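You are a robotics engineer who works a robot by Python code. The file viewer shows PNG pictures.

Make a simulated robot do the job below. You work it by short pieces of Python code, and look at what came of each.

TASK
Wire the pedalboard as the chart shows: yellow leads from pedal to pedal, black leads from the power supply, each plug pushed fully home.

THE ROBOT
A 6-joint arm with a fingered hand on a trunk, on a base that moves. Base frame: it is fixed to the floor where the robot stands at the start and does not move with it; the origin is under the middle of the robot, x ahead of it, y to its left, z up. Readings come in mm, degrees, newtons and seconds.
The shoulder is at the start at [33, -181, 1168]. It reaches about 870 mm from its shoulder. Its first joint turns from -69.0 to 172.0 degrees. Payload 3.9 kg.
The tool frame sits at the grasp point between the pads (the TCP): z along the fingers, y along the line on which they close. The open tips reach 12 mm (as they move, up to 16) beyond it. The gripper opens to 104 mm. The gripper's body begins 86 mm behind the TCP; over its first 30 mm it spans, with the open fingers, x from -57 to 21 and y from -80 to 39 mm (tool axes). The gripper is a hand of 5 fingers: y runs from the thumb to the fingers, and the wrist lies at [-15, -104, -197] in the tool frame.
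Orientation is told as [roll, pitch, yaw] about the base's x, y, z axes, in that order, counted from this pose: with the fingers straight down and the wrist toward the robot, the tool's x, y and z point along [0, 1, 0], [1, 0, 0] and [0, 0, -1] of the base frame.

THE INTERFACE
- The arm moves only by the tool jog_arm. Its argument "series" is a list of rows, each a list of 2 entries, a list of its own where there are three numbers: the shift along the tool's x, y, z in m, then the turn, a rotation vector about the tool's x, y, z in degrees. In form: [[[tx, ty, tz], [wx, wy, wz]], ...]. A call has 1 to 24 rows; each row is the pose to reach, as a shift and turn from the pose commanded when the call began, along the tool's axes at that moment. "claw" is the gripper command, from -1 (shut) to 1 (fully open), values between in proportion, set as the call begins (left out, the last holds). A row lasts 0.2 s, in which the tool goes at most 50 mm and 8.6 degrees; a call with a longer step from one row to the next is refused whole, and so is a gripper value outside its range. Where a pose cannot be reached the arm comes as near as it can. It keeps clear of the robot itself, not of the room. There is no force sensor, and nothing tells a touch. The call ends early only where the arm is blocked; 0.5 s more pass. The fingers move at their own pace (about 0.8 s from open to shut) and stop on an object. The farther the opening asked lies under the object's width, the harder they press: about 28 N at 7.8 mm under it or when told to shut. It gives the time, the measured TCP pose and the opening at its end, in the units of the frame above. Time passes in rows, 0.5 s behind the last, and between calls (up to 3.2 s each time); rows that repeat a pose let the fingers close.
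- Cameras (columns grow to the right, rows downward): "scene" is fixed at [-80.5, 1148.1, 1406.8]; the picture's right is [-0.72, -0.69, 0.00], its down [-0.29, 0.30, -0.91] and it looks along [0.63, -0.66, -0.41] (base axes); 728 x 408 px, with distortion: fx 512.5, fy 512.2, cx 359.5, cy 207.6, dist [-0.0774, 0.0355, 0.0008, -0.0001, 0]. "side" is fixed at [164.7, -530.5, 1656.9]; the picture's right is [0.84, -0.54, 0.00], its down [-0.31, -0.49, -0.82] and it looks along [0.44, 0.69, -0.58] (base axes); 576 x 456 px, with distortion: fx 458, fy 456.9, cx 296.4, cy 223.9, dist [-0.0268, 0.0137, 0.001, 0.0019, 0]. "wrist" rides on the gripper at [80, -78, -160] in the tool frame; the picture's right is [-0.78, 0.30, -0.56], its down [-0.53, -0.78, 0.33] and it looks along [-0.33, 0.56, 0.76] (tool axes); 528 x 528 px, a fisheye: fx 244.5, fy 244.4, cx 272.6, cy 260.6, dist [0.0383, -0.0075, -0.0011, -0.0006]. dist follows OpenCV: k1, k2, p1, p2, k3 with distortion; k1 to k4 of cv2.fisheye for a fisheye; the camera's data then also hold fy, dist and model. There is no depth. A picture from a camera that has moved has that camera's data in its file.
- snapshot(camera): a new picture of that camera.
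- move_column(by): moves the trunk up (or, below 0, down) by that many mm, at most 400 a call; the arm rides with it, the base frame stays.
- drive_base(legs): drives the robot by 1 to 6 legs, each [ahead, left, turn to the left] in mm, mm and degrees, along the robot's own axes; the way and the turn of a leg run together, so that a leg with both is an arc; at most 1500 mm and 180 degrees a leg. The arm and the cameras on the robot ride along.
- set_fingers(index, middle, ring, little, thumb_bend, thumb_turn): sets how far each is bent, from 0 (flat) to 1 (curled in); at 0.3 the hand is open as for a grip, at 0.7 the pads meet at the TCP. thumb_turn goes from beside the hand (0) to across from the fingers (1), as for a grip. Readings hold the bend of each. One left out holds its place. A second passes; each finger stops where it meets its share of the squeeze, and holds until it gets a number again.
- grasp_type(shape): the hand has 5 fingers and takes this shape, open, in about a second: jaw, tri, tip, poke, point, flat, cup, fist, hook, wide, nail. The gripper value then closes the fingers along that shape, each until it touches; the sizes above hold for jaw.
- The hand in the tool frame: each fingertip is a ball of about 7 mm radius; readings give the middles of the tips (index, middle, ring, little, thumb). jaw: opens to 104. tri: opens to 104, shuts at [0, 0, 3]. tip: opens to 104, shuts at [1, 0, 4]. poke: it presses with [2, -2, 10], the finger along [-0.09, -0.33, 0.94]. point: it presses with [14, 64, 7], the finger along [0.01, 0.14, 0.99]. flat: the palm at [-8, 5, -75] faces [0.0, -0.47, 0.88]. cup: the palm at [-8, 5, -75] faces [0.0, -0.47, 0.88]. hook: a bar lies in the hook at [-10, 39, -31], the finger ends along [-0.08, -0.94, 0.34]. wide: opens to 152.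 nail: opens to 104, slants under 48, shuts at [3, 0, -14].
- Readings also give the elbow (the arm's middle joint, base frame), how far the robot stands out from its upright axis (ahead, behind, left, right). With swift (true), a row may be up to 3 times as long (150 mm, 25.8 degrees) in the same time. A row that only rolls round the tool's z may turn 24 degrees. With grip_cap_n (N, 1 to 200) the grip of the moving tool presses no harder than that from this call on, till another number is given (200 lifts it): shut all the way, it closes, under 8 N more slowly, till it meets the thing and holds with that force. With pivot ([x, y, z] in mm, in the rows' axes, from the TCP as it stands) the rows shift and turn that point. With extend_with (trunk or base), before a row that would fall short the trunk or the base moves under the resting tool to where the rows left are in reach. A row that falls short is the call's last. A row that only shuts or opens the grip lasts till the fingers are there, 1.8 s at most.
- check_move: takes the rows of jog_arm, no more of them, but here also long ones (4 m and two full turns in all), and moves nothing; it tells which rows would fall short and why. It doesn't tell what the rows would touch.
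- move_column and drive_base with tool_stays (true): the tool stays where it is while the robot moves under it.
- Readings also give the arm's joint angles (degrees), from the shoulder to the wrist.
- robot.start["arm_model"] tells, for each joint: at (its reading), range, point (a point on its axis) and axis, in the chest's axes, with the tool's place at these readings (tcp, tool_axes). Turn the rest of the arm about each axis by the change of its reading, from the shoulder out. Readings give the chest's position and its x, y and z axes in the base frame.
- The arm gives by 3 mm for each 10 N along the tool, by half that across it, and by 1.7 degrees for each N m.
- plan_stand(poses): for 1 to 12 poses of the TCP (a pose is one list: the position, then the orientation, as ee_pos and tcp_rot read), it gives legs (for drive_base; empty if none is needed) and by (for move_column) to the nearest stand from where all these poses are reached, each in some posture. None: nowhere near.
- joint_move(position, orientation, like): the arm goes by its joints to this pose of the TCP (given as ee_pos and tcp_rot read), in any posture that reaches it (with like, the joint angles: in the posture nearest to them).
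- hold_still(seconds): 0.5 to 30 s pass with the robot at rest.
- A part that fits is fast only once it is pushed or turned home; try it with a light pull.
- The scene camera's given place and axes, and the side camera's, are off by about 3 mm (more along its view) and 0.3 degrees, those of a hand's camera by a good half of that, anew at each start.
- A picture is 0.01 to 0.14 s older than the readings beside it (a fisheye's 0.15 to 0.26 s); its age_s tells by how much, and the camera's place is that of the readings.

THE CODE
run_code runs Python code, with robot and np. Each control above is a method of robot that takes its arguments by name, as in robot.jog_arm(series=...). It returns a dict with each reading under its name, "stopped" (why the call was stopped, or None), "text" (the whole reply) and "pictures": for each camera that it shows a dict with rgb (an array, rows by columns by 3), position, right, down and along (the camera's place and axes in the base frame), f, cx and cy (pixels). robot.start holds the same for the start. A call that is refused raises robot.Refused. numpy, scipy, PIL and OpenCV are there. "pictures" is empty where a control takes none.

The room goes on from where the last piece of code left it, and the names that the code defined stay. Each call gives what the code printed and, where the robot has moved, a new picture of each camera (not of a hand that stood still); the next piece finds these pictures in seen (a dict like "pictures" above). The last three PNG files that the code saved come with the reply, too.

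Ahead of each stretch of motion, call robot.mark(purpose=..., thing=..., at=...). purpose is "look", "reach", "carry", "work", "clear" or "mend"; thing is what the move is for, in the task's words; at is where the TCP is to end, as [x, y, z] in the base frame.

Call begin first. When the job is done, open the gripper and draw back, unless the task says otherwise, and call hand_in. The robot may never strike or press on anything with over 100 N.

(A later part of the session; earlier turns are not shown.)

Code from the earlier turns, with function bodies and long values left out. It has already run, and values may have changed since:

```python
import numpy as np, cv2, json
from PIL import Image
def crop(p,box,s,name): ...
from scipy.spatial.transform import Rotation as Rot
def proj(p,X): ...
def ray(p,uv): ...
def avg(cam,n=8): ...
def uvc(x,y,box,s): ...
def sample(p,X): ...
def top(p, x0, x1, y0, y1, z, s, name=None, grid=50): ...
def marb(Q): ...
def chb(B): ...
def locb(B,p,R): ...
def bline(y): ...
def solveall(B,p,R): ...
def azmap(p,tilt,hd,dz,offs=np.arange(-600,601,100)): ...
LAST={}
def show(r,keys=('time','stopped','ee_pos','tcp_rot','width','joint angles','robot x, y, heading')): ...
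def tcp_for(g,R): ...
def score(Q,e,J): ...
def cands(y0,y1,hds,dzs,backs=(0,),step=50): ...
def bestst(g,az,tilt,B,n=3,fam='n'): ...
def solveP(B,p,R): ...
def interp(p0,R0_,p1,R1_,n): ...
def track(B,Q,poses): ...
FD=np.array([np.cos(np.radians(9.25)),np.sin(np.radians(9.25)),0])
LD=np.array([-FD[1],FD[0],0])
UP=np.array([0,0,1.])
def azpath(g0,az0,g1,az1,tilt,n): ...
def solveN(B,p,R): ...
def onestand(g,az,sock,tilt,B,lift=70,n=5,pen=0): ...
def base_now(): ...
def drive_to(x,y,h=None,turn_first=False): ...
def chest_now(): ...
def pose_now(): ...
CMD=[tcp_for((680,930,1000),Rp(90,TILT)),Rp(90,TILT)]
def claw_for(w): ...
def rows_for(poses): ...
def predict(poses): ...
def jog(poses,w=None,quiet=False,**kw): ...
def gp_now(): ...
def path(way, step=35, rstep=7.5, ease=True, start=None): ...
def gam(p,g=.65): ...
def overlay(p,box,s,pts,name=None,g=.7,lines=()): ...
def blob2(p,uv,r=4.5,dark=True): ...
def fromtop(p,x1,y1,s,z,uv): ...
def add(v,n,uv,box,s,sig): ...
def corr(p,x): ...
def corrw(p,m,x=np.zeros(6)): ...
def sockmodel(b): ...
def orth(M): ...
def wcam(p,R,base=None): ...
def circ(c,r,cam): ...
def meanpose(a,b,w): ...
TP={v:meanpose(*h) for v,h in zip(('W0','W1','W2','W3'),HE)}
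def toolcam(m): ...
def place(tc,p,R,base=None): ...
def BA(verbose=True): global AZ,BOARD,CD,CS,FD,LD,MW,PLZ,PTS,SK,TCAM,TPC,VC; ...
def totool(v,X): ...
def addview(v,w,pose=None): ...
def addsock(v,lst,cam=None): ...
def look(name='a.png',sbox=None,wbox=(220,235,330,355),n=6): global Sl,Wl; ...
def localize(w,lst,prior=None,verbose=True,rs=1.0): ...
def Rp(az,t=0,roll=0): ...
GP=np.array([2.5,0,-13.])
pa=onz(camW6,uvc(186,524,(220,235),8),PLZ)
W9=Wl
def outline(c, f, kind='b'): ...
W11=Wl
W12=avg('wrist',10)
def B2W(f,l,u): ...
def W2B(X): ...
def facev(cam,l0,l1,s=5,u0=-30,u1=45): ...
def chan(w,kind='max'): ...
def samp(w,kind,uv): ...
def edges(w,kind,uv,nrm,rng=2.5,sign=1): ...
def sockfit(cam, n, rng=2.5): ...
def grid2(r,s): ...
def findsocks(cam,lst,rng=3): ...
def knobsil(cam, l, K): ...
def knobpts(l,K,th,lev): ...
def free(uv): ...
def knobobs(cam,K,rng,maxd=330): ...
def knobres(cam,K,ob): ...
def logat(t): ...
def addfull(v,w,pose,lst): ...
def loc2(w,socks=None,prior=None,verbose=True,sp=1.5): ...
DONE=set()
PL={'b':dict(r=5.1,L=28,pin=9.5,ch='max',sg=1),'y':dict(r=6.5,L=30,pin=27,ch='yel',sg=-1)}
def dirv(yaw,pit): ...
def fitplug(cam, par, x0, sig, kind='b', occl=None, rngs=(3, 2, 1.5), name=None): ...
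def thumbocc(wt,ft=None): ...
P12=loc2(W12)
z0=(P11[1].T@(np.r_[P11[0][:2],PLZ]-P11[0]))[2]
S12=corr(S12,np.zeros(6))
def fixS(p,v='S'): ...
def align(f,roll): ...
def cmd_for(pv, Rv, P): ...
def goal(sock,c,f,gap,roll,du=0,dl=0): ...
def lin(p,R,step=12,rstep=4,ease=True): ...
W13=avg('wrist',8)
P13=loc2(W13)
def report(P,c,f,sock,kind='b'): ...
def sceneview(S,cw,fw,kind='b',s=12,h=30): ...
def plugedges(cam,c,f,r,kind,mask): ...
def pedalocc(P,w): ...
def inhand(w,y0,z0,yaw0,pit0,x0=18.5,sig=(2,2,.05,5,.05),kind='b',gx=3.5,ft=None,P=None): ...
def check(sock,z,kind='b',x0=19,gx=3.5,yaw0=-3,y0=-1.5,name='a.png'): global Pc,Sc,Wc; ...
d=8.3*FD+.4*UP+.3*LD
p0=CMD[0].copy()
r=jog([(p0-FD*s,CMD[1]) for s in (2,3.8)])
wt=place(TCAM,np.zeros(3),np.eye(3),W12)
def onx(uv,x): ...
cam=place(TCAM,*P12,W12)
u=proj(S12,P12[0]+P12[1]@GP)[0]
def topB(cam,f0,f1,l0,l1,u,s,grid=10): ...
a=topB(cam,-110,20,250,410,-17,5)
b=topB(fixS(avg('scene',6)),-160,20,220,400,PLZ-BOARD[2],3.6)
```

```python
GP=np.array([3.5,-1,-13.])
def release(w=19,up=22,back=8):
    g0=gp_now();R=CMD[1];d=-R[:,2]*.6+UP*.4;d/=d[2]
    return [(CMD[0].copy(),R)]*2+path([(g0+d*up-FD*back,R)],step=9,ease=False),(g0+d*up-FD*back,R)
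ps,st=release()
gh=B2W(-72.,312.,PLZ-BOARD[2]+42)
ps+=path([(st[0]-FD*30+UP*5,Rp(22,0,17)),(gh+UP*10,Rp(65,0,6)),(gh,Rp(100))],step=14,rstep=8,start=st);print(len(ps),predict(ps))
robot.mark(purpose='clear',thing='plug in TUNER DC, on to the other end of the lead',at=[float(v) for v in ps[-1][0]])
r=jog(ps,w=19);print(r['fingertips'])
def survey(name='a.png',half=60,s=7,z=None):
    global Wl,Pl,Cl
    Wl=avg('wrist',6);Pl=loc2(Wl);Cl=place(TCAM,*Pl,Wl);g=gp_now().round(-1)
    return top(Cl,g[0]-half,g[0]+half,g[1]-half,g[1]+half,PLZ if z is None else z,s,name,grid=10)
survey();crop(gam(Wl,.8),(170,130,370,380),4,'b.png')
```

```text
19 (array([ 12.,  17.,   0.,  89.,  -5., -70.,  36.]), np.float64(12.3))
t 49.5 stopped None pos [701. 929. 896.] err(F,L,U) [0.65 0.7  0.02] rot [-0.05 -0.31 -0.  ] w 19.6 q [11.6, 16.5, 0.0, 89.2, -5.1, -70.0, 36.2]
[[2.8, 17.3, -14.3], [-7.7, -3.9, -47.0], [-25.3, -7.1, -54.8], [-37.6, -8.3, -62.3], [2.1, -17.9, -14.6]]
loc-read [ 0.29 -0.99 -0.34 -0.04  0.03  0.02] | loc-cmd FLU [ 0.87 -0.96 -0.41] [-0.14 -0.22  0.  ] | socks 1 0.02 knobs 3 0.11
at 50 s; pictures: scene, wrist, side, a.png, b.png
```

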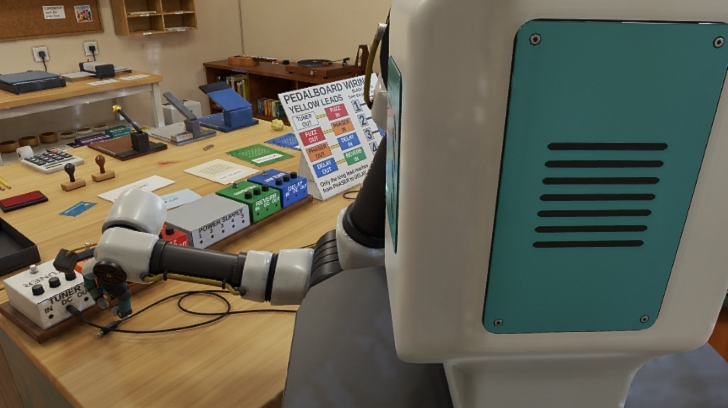

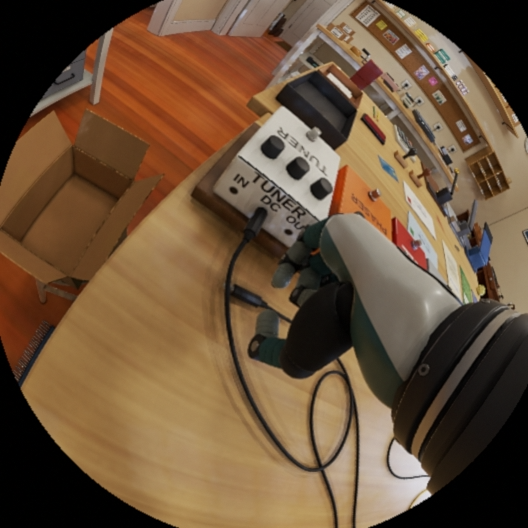

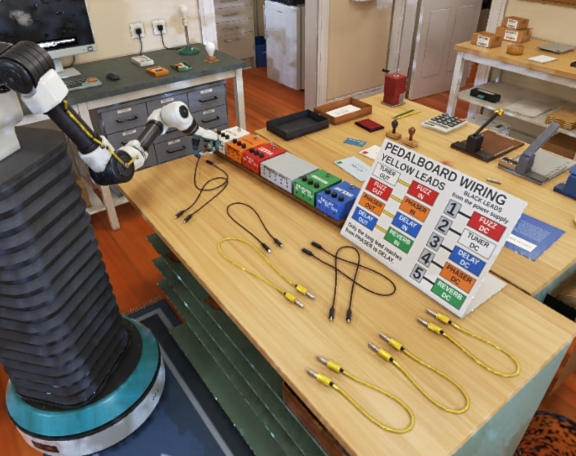

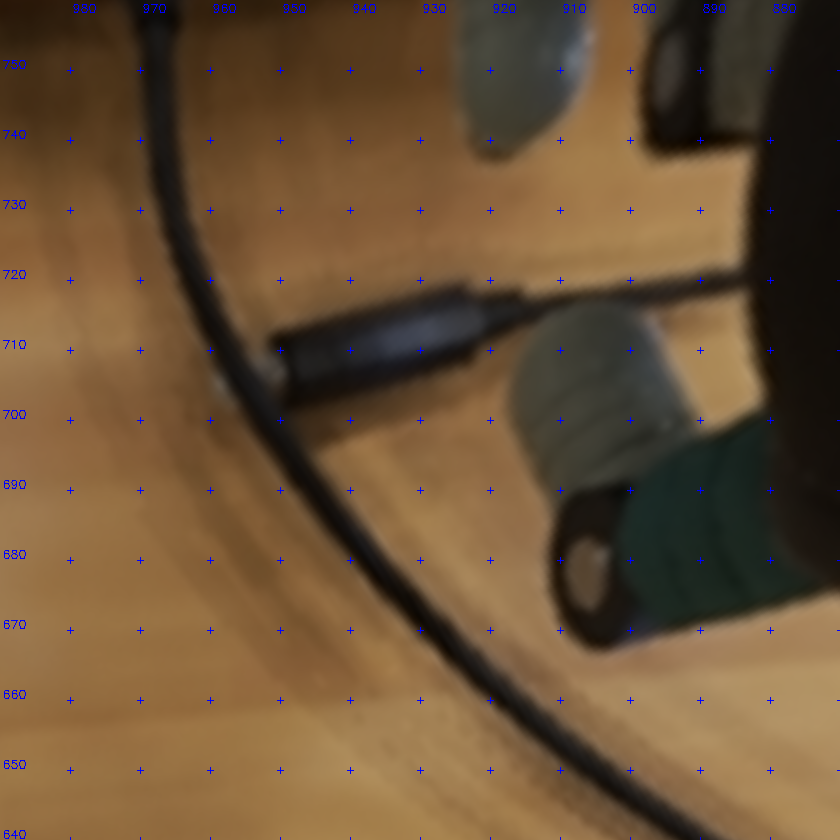

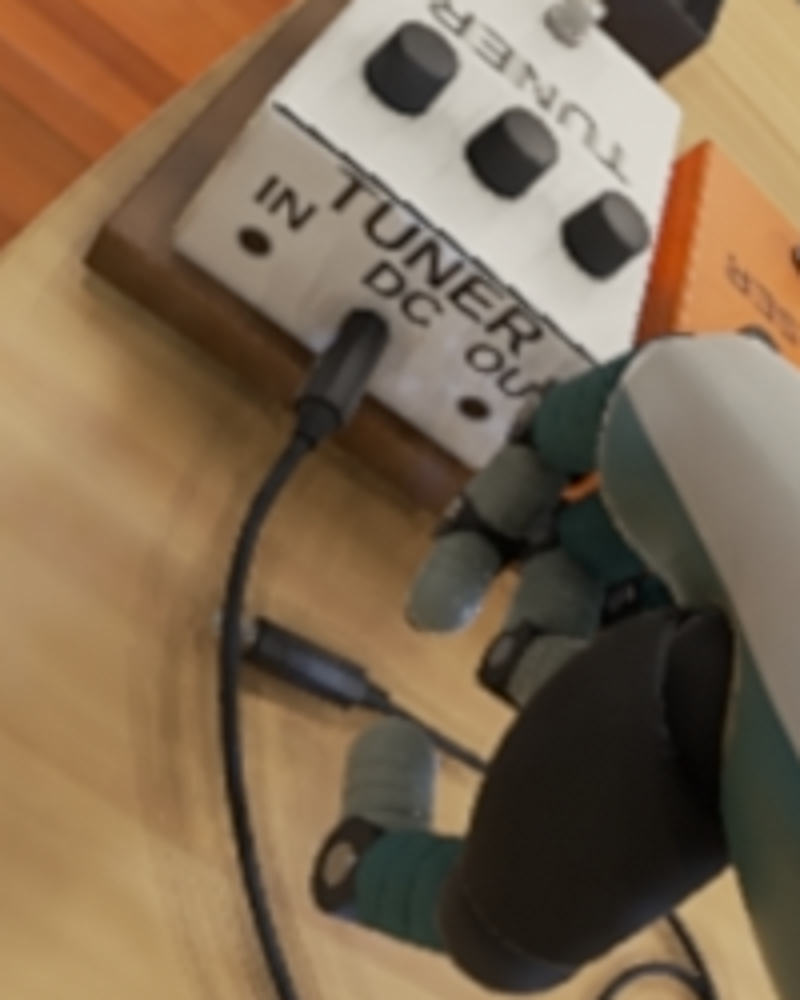

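```python
def ontable(cam,front,az,kind='b',name='a.png',z=None,occl=None):
    z=(PLZ+(1.3 if kind=='y' else 0)) if z is None else z
    par=lambda x:(np.array([x[0],x[1],z]),dirv(x[2],0))
    oc=occl
    if oc is None and cam['model']=='fisheye':
        wt=place(TCAM,np.zeros(3),np.eye(3),cam);ft=np.array(LAST['fingertips']);u1=proj(wt,ft[4])[0];u2=proj(wt,ft[0])[0]
        oc=lambda uv:(np.hypot(*(uv-u1).T)<14.5)|(np.hypot(*(uv-u2).T)<11)
    x,c,f,im,e=fitplug(cam,par,[front[0],front[1],az],(3,3,8),kind,oc,name=name);print('on table',x,round(e,2));return c,f,x[2]
c,f,az=ontable(Cl,(706.5,949.5),105.5)
ZTOUCH=854.6   # TCP height (visual frame) at which the nails stand on the table
def down_to(c,f,az,P,back=16,press=1.0,side=0,w=17,roll=0,step=9):
    R=Rp(az,0,roll);g=c-back*f+side*R[:,1];p=g-R@GP;p[2]=ZTOUCH-press
    pc,Rc=cmd_for(p,R,P);h=CMD[0][2]-pc[2]
    way=[(pc+Rc@GP+UP*min(14,h*.6),Rc)]
    ps=path(way,step=step*1.5,rstep=5,ease=False);hh=min(14,h*.6)
    return ps+[(pc+UP*hh*s,Rc) for s in (.55,.22,0)]
ps=down_to(c,f,az-2,Pl,side=-1.5,press=.6);print(len(ps),predict(ps))
robot.mark(purpose='reach',thing='second plug of the first black lead',at=[float(v) for v in ps[-1][0]])
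r=jog(ps,w=16);print(r['fingertips'])
look('b.png');Pl=loc2(Wl);print(Pl[0])
```

```text
on table [706.41 950.38 105.53   5.4 ] 0.09
6 (array([ 13.,  16.,   0.,  80.,  -3., -61.,  33.]), np.float64(39.1))
t 51.2 stopped None pos [710.4 932.7 853.3] err(F,L,U) [ 0.46  0.38 -1.11] rot [0.13 0.36 0.18] w 16.8 q [12.9, 16.2, 0.0, 80.0, -2.9, -61.2, 32.7]
[[3.4, 16.6, -14.2], [-8.8, -4.2, -48.0], [-25.3, -7.1, -54.8], [-36.2, -7.8, -61.8], [2.6, -15.9, -15.2]]
loc-read [-0.4   0.41 -0.45 -0.01  0.    0.01] | loc-cmd FLU [ 0.62  0.17 -1.44] [0.07 0.35 0.16] | socks 1 0.0 knobs 0 
[710.6  932.52 852.97]
at 51 s; pictures: scene, wrist, side, a.png, b.png
```

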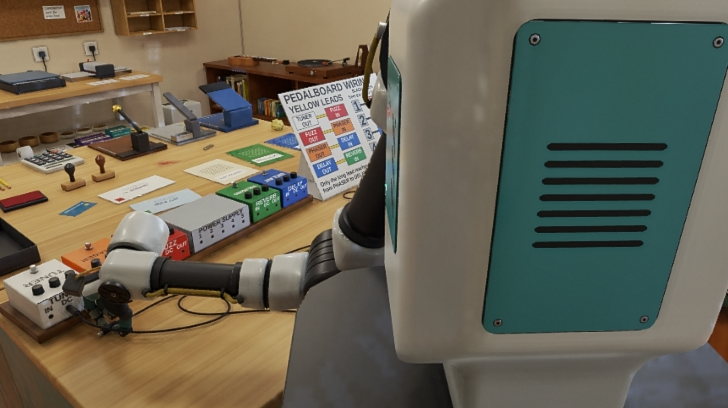

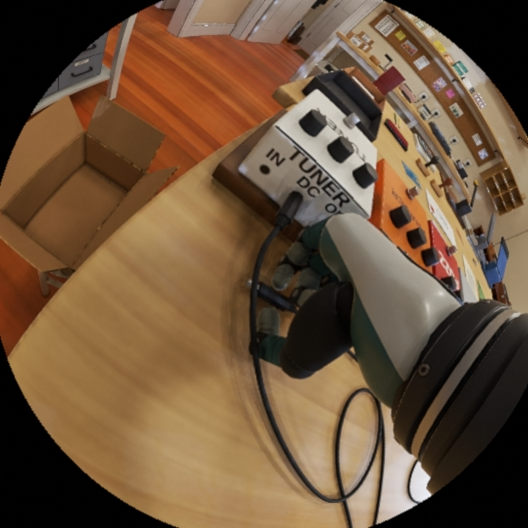

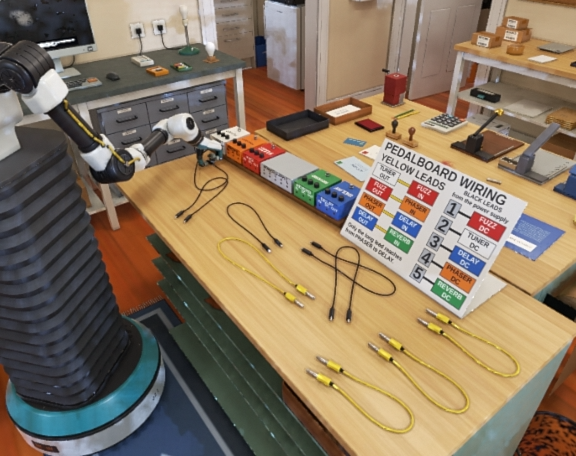

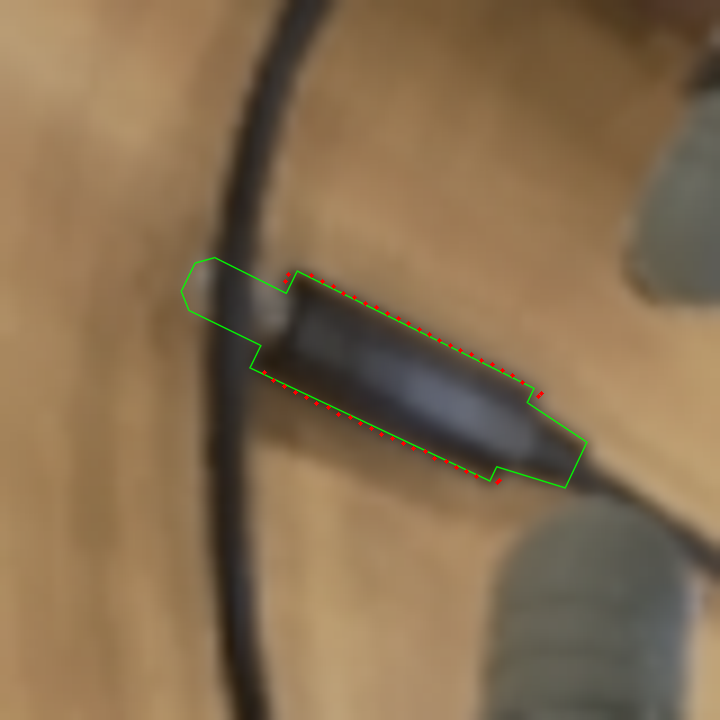

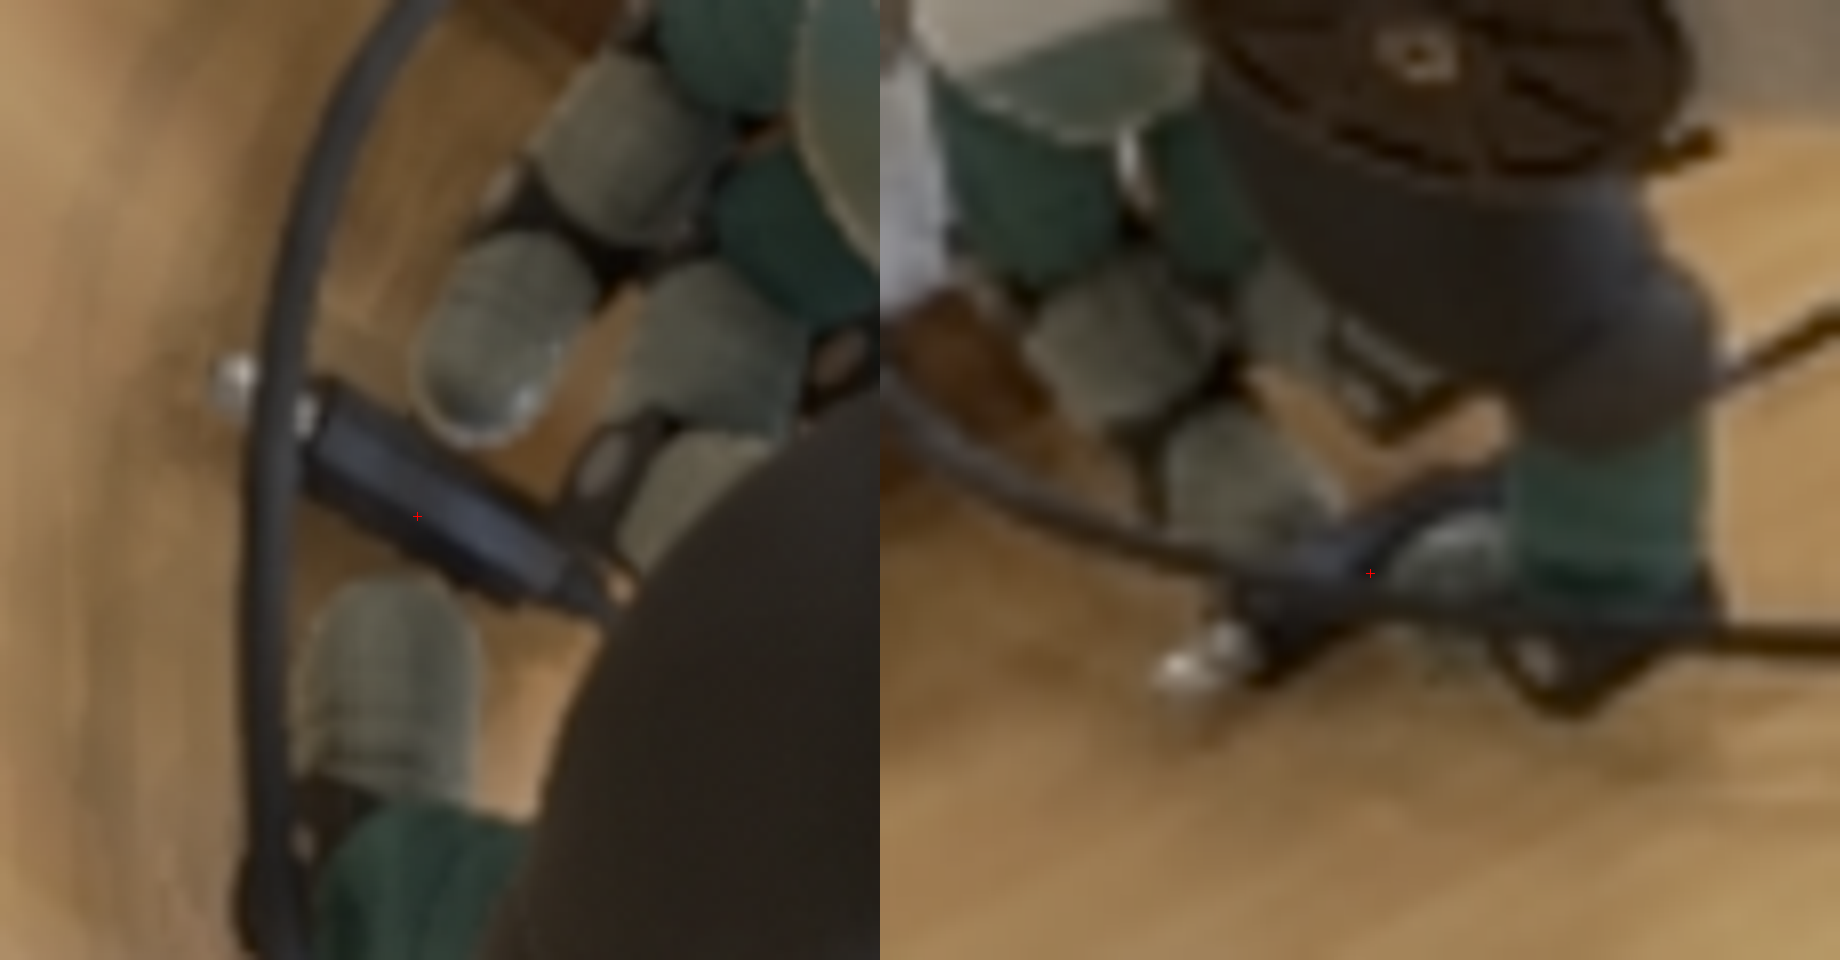

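```python
def grip(kind='b',cap=12,extra=0,x0=19):
    global Wg,Pg,XG,ZG
    r=jog([(CMD[0]-UP*extra,CMD[1])]*3,w=0,grip_cap_n=cap);print(np.array(r['fingertips'])[[0,4]].tolist())
    Wg=avg('wrist',6);Pg=loc2(Wg);ZG=-(PLZ+(1.3 if kind=='y' else 0)-Pg[0][2])
    XG,c,f,im,e=inhand(Wg,-1.5,ZG,-3,0,x0=x0,kind=kind);print('in hand',XG,round(e,2));Image.fromarray(im).save('a.png');return c,f
cg,fg=grip()
```

```text
t 52.9 stopped None pos [710.4 932.8 853.6] err(F,L,U) [ 0.47  0.48 -0.81] rot [0.13 0.36 0.18] w 6.8 q [12.8, 16.2, 0.0, 80.1, -2.9, -61.2, 32.7]
[[3.2, 10.6, -14.2], [2.1, -10.9, -16.0]]
loc-read [-0.28  0.47 -0.28 -0.01  0.    0.01] | loc-cmd FLU [ 0.73  0.33 -1.03] [0.08 0.35 0.16] | socks 1 0.0 knobs 0 
in hand [ 19.82  -0.37 -13.6   -3.36   0.     5.25] 0.12
at 53 s; pictures: scene, wrist, side, a.png
```

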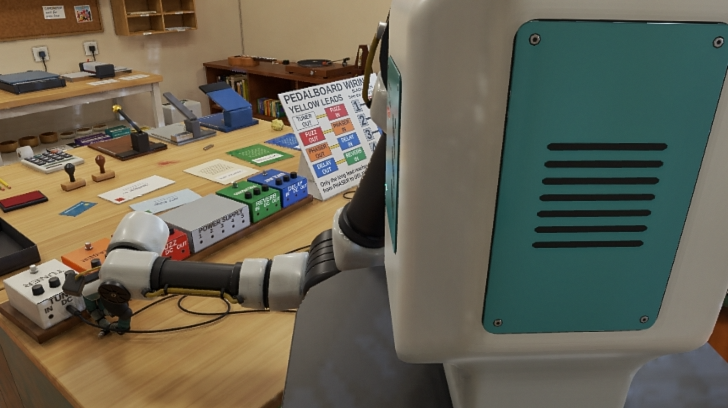

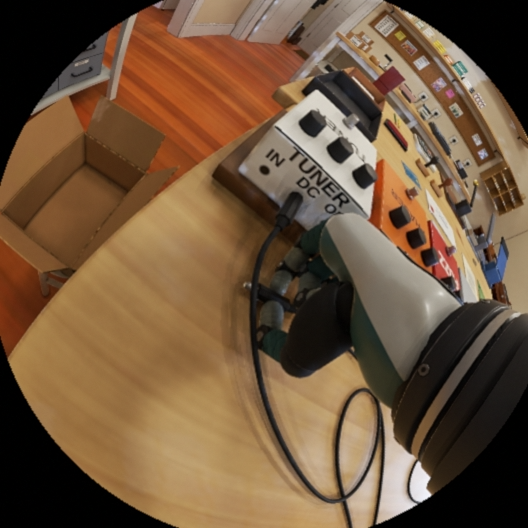

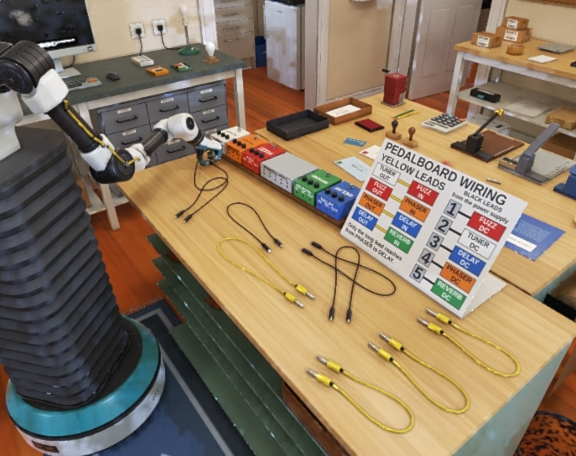

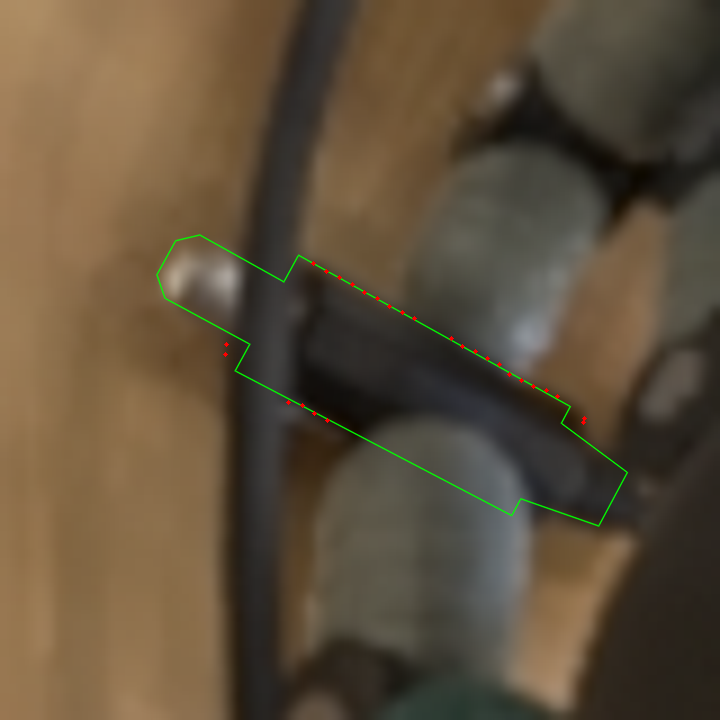

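```python
def near_pose(sock,c,f,roll,kind='b',gap=14):
    p,R=goal(sock,c,f,PL[kind]['pin']+gap,roll);return p+R@GP,R
def run(ps,**kw):
    print(len(ps),predict(ps))
    while len(ps)>24: jog(ps[:24],quiet=True,**kw);ps=ps[24:]
    return jog(ps,**kw)
g0=gp_now();R=CMD[1];gn,Rn_=near_pose('S2',cg,fg,25)
g1=g0+UP*14-R[:,0]*8-FD*3
ps=path([(g1,R)],step=7,ease=False)+path([(B2W(-78.,262.,15.),Rp(92)),(B2W(-100.,140.,45.),Rp(55,0,10)),(gn-FD*40+UP*12+LD*10,Rp(18,0,22)),(gn,Rn_)],step=24,rstep=7.5,start=(g1,R))
print(len(ps),predict(ps),predict(ps+lin(ps[-1][0]+25*FD,Rn_)[-1:]))
robot.mark(purpose='carry',thing='black lead plug to power supply 2',at=[float(v) for v in ps[-1][0]])
r=run(ps);print(np.array(r['fingertips'])[[0,4]].tolist())
x,c,f=check('S2',ZG+1,x0=XG[0],y0=XG[1])
```

```text
19 (array([ 19.,  47.,   0.,  58.,  32., -90., 106.]), np.float64(21.3)) (array([ 31.,  43.,   0.,  42.,  24., -86.,  99.]), np.float64(16.7))
19 (array([ 19.,  47.,   0.,  58.,  32., -90., 106.]), np.float64(21.3))
t 58.0 stopped None pos [771.5 664.  887.9] err(F,L,U) [-0.07  0.73 -1.34] rot [-0.14 -0.16 -0.03] w 6.8 q [18.4, 46.8, 0.0, 59.4, 32.3, -91.3, 106.8]
[[3.6, 9.2, -14.3], [3.8, -10.4, -14.8]]
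loc-read [ 0.08  0.42 -0.92 -0.14  0.02  0.17] | loc-cmd FLU [-0.31  0.75 -1.59] [-0.28 -0.08  0.12] | socks 0  knobs 6 0.16
in hand [ 19.11  -0.45 -12.59   2.72  -0.     5.39] 0.15
tip-socket FLU [-15.15  -1.05  -3.54] front [-24.6   -0.16  -3.12] dir L,U deg [-5.4  -2.49]
at 58 s; pictures: scene, wrist, side, a.png
```

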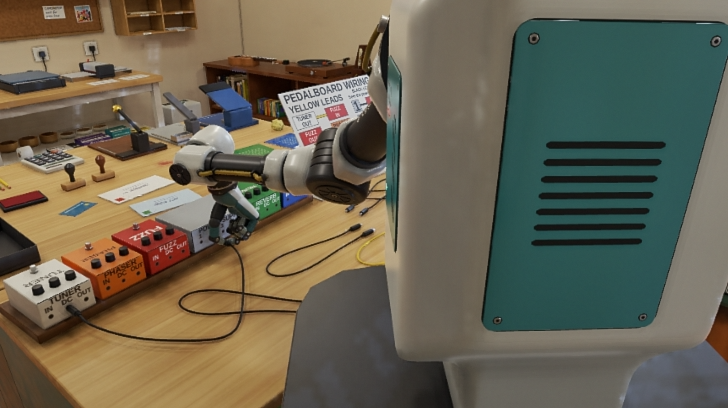

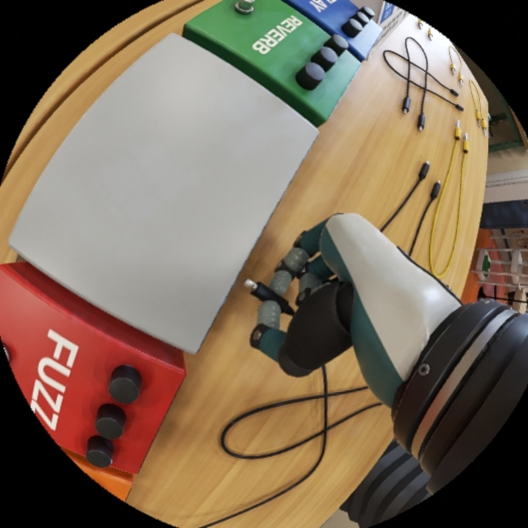

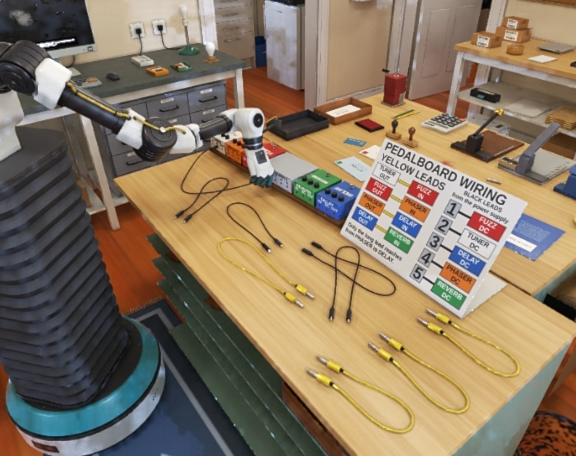

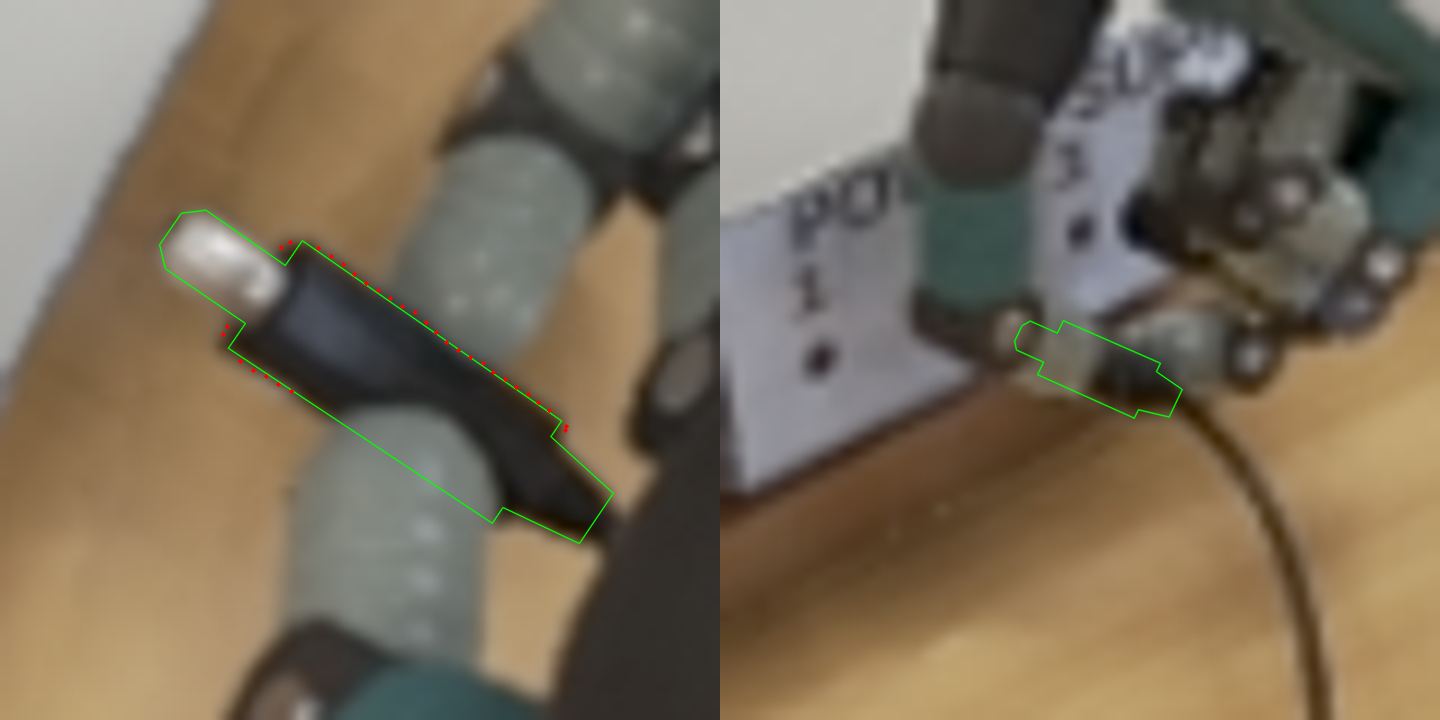

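```python
W14,P14,S14=Wc,Pc,Sc
for nm,w,z,P,ft_ in (('W11',W11,-13.25,None,np.array([[0,0,0]]*4+[[2.5,-12.5,-15.9]])),('W12',W12,-12,None,np.array([[0,0,0]]*4+[[3.6,-11.7,-14.7]])),('W13',W13,-12,P13,np.array([[0,0,0]]*4+[[3.6,-11.7,-14.7]])),('W14',W14,-12.6,P14,None)):
    print(nm,inhand(w,-1,z,0,0,x0=19.3,sig=(2,2,.05,8,10),P=P,ft=ft_)[0])
P9=loc2(W9,prior=TP['W9'],verbose=False);cam=place(TCAM,*P9,W9)
print('table W9',fitplug(cam,lambda x:(np.array([x[0],x[1],PLZ])+dirv(x[2],x[3])[2]*14*UP,dirv(x[2],x[3])),[pa[0],pa[1],90,0],(3,3,8,10),'b',lambda uv:np.hypot(*(uv-[267,322]).T)<14)[0])
ims=[]
for dz in (-1.2,0,1.2):
    x,c,f,im,e=inhand(W14,-1,-12.6+dz,0,0,x0=19.3,P=P14,sig=(2,2,.05,8,.05));cw=P14[0]+P14[1]@c;fw=P14[1]@f;th=np.linspace(0,2*np.pi,20)[:,None];n1=np.cross(fw,UP);n2=np.cross(fw,n1)
    ims.append(overlay(S14,(212,228,242,254),20,[cw-36*fw],g=.7,lines=[cw-28*fw+5.3*(n1*np.cos(th)+n2*np.sin(th)),outline(cw,fw)(S14)]));print(dz,x)
Image.fromarray(np.hstack(ims)).save('a.png')
```

```text
W11 [ 18.49  -1.24 -13.25  -6.06  -4.12   5.38]
W12 [ 19.72  -1.32 -12.    -5.93  -4.23   5.43]
W13 [ 19.93  -1.4  -12.    -6.69  -6.23   5.38]
W14 [ 19.2   -0.45 -12.6    0.45  -4.22   5.38]
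table W9 [661.61 939.19  92.13   5.05   5.48]
-1.2 [ 19.61  -1.12 -13.8    2.73  -0.     5.35]
0 [ 19.11  -0.46 -12.6    2.74  -0.     5.39]
1.2 [ 18.61   0.2  -11.4    2.78  -0.     5.44]
at 58 s; pictures: a.png
```

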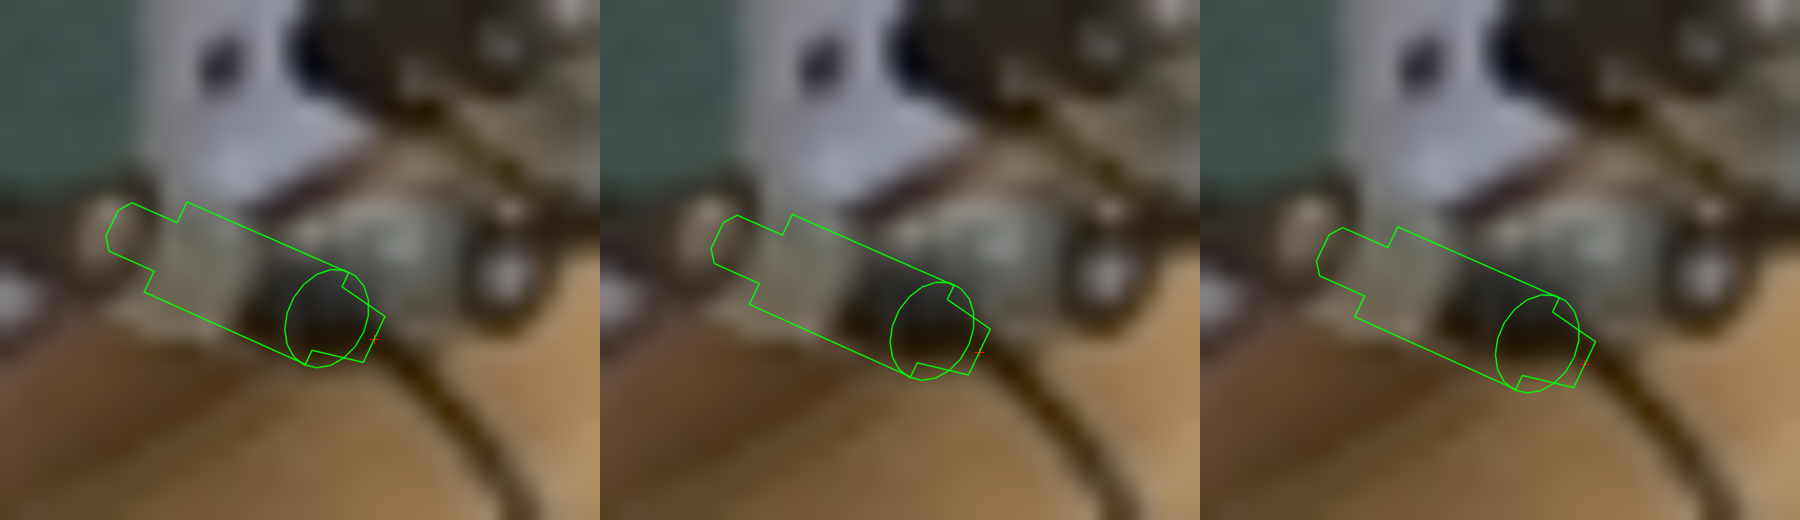

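```python
PL['b']['L']=27.1
print('table W9',fitplug(cam,lambda x:(np.array([x[0],x[1],PLZ])+dirv(x[2],x[3])[2]*14*UP,dirv(x[2],x[3])),[pa[0],pa[1],90,0],(3,3,8,10),'b',lambda uv:np.hypot(*(uv-[267,322]).T)<14)[0])
def check(sock,kind='b',name='a.png',lock=False,dy=-.1,dz=.8):
    # lock: keep depth and direction of the last free fit (front of the plug hidden)
    global Wc,Pc,Sc,XH,CH,FH
    Wc=avg('wrist',6);Sc=fixS(avg('scene',4));Pc=loc2(Wc);ft=np.array(LAST['fingertips']);ym=ft[[0,4],1].mean()
    if lock: x,c,f,im,e=inhand(Wc,XH[1],XH[2],XH[3],XH[4],x0=XH[0],sig=(1.5,.6,.1,1,.1),kind=kind,P=Pc)
    else: x,c,f,im,e=inhand(Wc,ym+dy,ZG+dz,XG[3],0,x0=XG[0],sig=(2,.4,.7,6,1.5),kind=kind,P=Pc);XH,CH,FH=x,c,f
    print('in hand',x,round(e,2),'fingers',ft[[0,4]].tolist());cw,fw=report(Pc,c,f,sock,kind)
    b=sceneview(Sc,cw,fw,kind);h=min(len(im),len(b));Image.fromarray(np.hstack([im[:h],b[:h]])).save(name);return x,c,f
check('S2')
pa_,Ra=cmd_for(*goal('S2',CH,FH,9.5+4,25),Pc);ps=lin(pa_,Ra,step=4,rstep=2.5)
r=run(ps);check('S2',lock=True)
```

```text
table W9 [662.42 939.03  88.7   -1.39   5.49]
loc-read [ 0.09  0.41 -0.93 -0.14  0.01  0.17] | loc-cmd FLU [-0.3   0.74 -1.6 ] [-0.28 -0.09  0.12] | socks 0  knobs 6 0.16
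in hand [ 19.13  -0.77 -13.05   3.43   0.53   5.41] 0.09 fingers [[3.6, 9.2, -14.3], [3.8, -10.4, -14.8]]
tip-socket FLU [-15.14  -1.15  -3.33] front [-24.57  -0.19  -2.79] dir L,U deg [-5.81 -3.27]
4 (array([ 17.,  48.,   0.,  60.,  33., -87., 102.]), np.float64(23.8))
t 59.2 stopped None pos [781.2 662.8 890.6] err(F,L,U) [-1.87 -0.33 -0.37] rot [-0.22 -0.05 -0.02] w 6.8 q [17.1, 47.6, 0.0, 60.3, 32.8, -86.8, 102.2]
loc-read [ 0.14  0.52 -0.58  0.02  0.01 -0.06] | loc-cmd FLU [-0.95 -0.03 -0.59] [-0.15  0.02 -0.13] | socks 0  knobs 5 0.13
in hand [ 19.03  -0.91 -13.05   2.84   0.53   5.5 ] 0.09 fingers [[3.5, 8.3, -14.1], [4.0, -12.5, -14.3]]
tip-socket FLU [-4.76 -0.56  1.13] front [-14.26  -0.61   1.1 ] dir L,U deg [0.28 0.17]
at 59 s; pictures: scene, wrist, side, a.png
```

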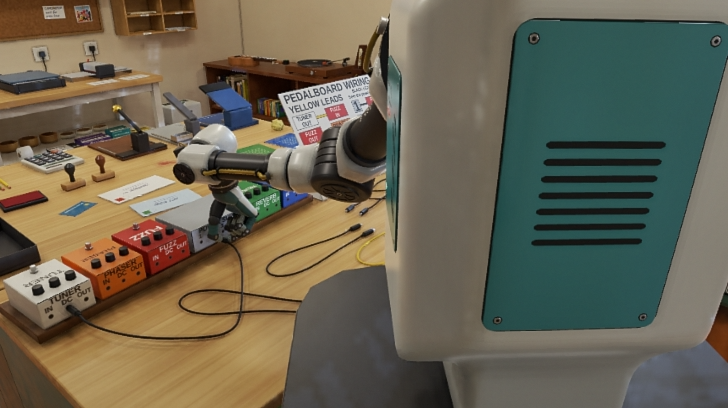

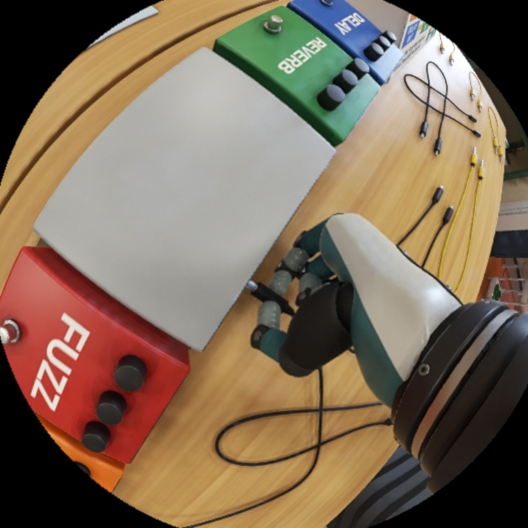

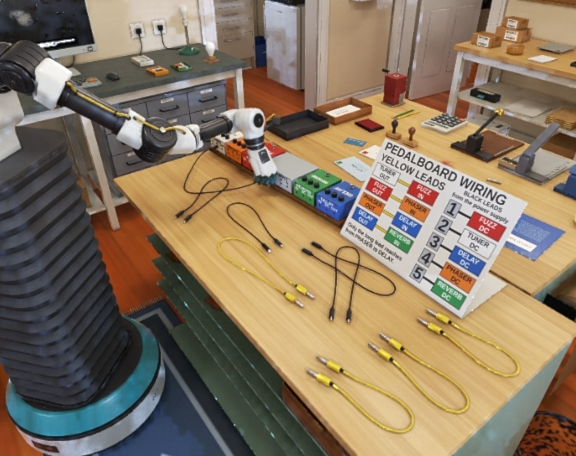

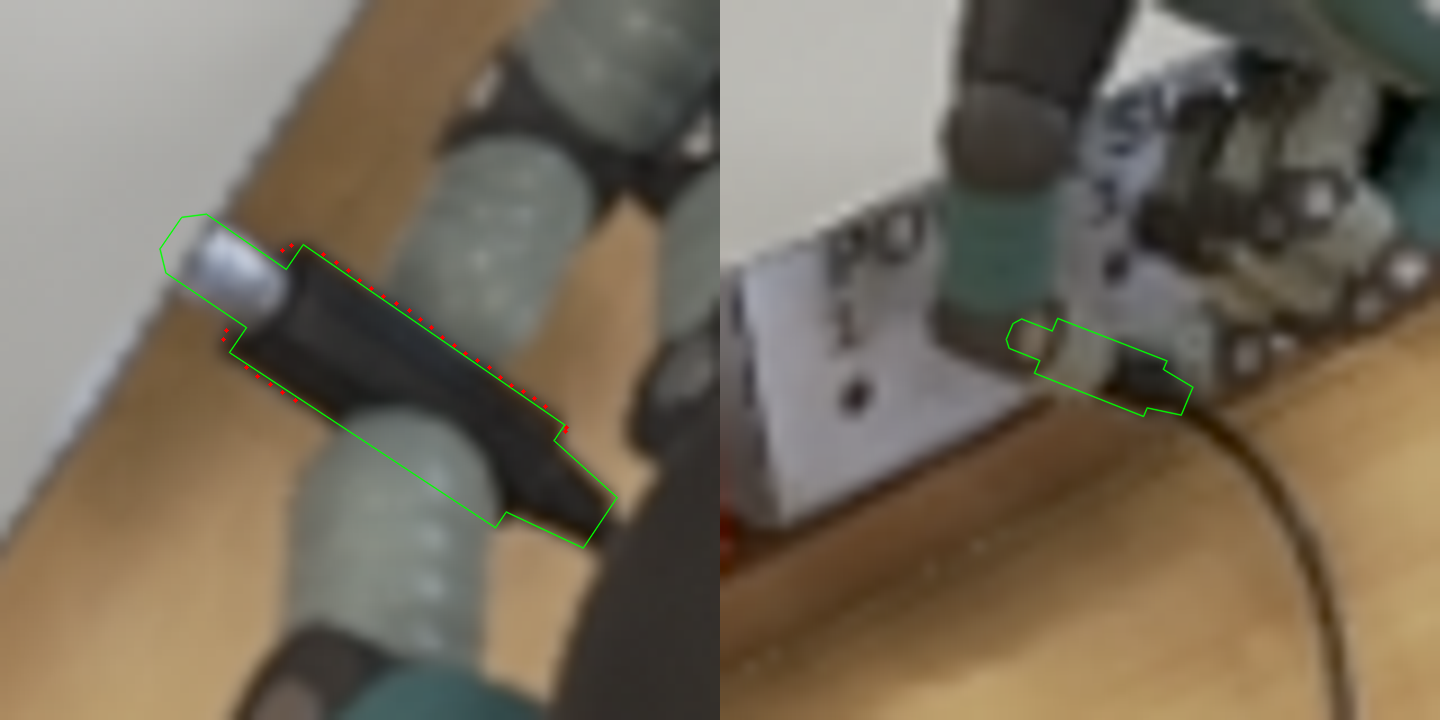

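```python
def insert(sock,kind='b',roll=25,gain=.8,over=2.3,c=None,f=None,upto=None,step=3.5):
    c=CH if c is None else c;f=FH if f is None else f;pin=PL[kind]['pin']
    cw=Pc[0]+Pc[1]@c;gap=-(W2B(cw)[0]);p1,R1=cmd_for(*goal(sock,c,f,gap,roll),Pc)
    R1=Rot.from_rotvec(Rot.from_matrix(R1@CMD[1].T).as_rotvec()*gain).as_matrix()@CMD[1];tip=c+pin*f
    t0=CMD[0]+CMD[1]@tip;t1=p1+cmd_for(*goal(sock,c,f,gap,roll),Pc)[1]@tip;t1=t0+(t1-t0)*gain;p1=t1-R1@tip
    free_=gap-pin;ps=[]
    if free_>8: ps.append((CMD[0]+(p1-CMD[0])*.7+FD*(free_-2)*.55,R1))
    d0=max(free_-2,0);ps.append((p1+FD*d0,R1));end=gap+over if upto is None else gap-upto
    n=max(1,int(np.ceil((end-d0)/step)));ps+=[(p1+FD*(d0+(end-d0)*s),R1) for s in np.linspace(0,1,n+1)[1:]]
    robot.mark(purpose='work',thing='push plug home in '+sock,at=[float(v) for v in ps[-1][0]])
    return run(ps)
def pull(sock,d=3.6):
    p0=CMD[0].copy();robot.mark(purpose='work',thing='light pull on plug in '+sock,at=[float(v) for v in p0-d*FD])
    return jog([(p0-FD*d*s,CMD[1]) for s in (.55,1)])
insert('S2',over=2.6);check('S2',lock=True)
```

```text
6 (array([ 25.,  45.,   0.,  50.,  28., -85.,  97.]), np.float64(21.0))
t 60.9 stopped None pos [797.6 666.9 889.4] err(F,L,U) [-1.78  0.46 -0.76] rot [-0.06  0.23  0.06] w 6.8 q [24.8, 45.2, 0.0, 50.8, 28.0, -84.9, 97.0]
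loc-read [-1.53 -0.69 -0.05 -0.14 -0.01  0.06] | loc-cmd FLU [-2.95 -0.94  0.  ] [-0.16  0.25  0.15] | socks 0  knobs 6 0.23
in hand [ 16.64  -0.65 -13.06   3.12   0.53   5.15] 0.1 fingers [[3.5, 8.3, -14.1], [1.7, -11.2, -15.5]]
tip-socket FLU [ 7.69 -0.97  0.68] front [-1.81 -1.06  0.7 ] dir L,U deg [ 0.51 -0.13]
at 61 s; pictures: scene, wrist, side, a.png
```

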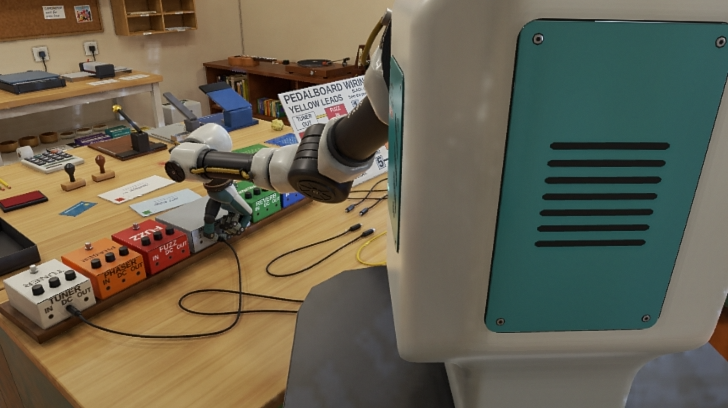

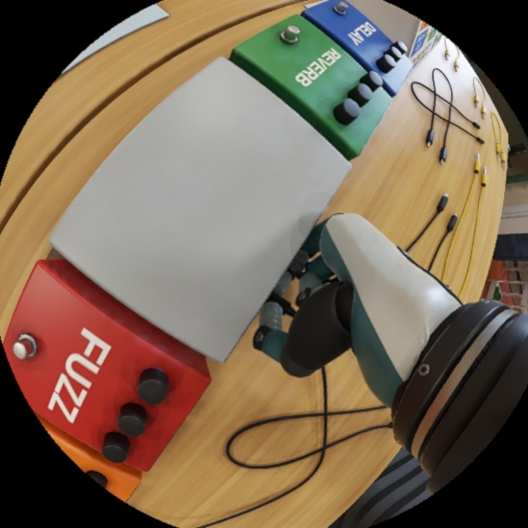

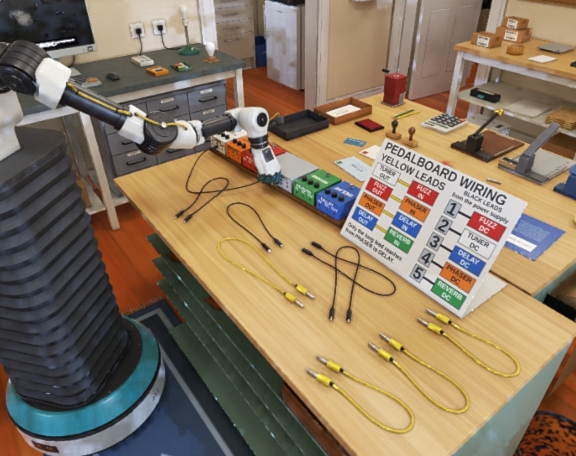

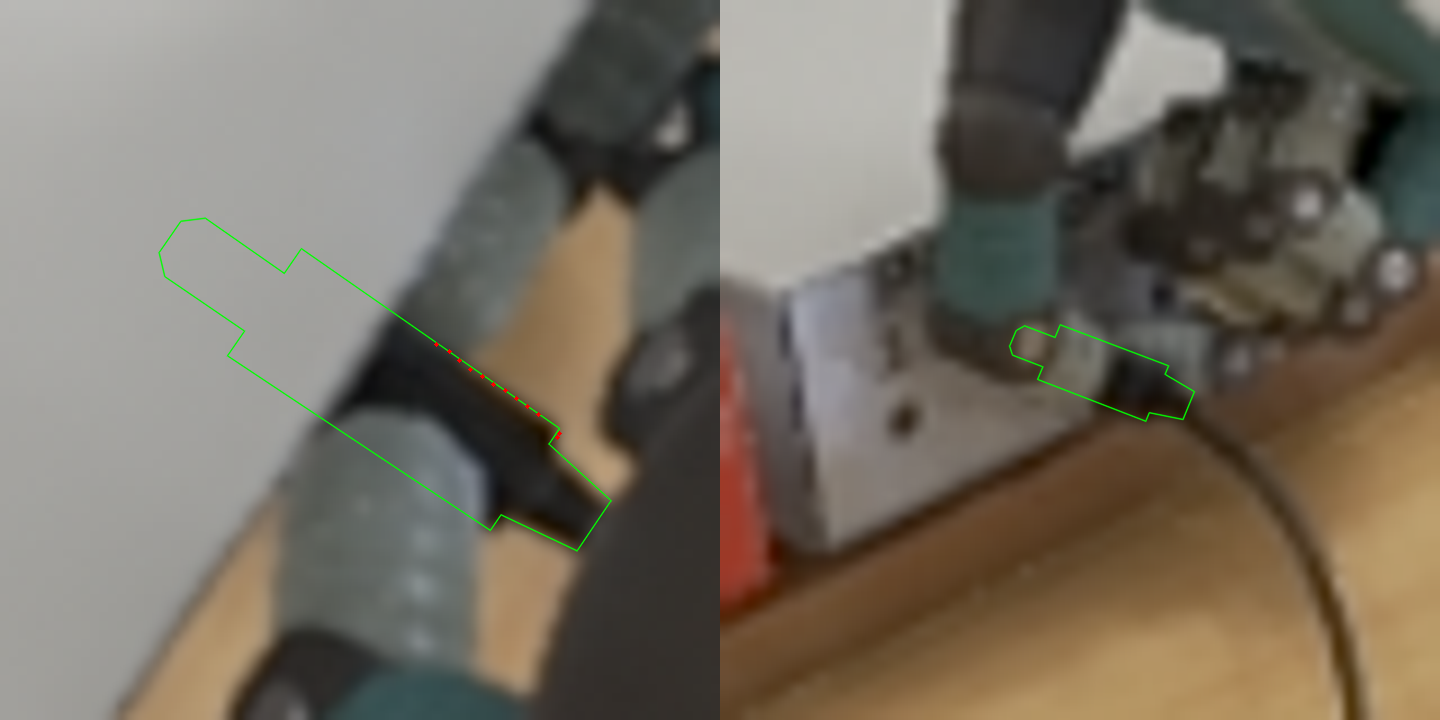

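```python
W15=Wc
p0=CMD[0].copy();r=jog([(p0+FD*s,CMD[1]) for s in (1.3,2.6,2.6)]);check('S2',lock=True)
Image.fromarray(np.hstack([overlay(w,(225,240,325,360),6,[]) for w in (W14,W15,Wc)])).save('b.png')
```

```text
t 61.5 stopped None pos [798.5 666.7 890.4] err(F,L,U) [-3.52  0.11  0.24] rot [-0.04  0.14 -0.08] w 6.8 q [25.6, 44.9, 0.0, 49.8, 27.5, -84.7, 96.6]
loc-read [-0.78 -0.16 -0.76 -0.11  0.01  0.17] | loc-cmd FLU [-3.79 -0.44 -0.5 ] [-0.11  0.21  0.07] | socks 0  knobs 6 0.12
in hand [ 16.64  -0.67 -13.06   2.93   0.53   5.15] 0.11 fingers [[3.5, 8.3, -14.1], [1.7, -11.2, -15.5]]
tip-socket FLU [ 9.44 -0.44  0.24] front [-0.06 -0.54  0.24] dir L,U deg [0.6  0.01]
at 62 s; pictures: scene, wrist, side, a.png, b.png
```

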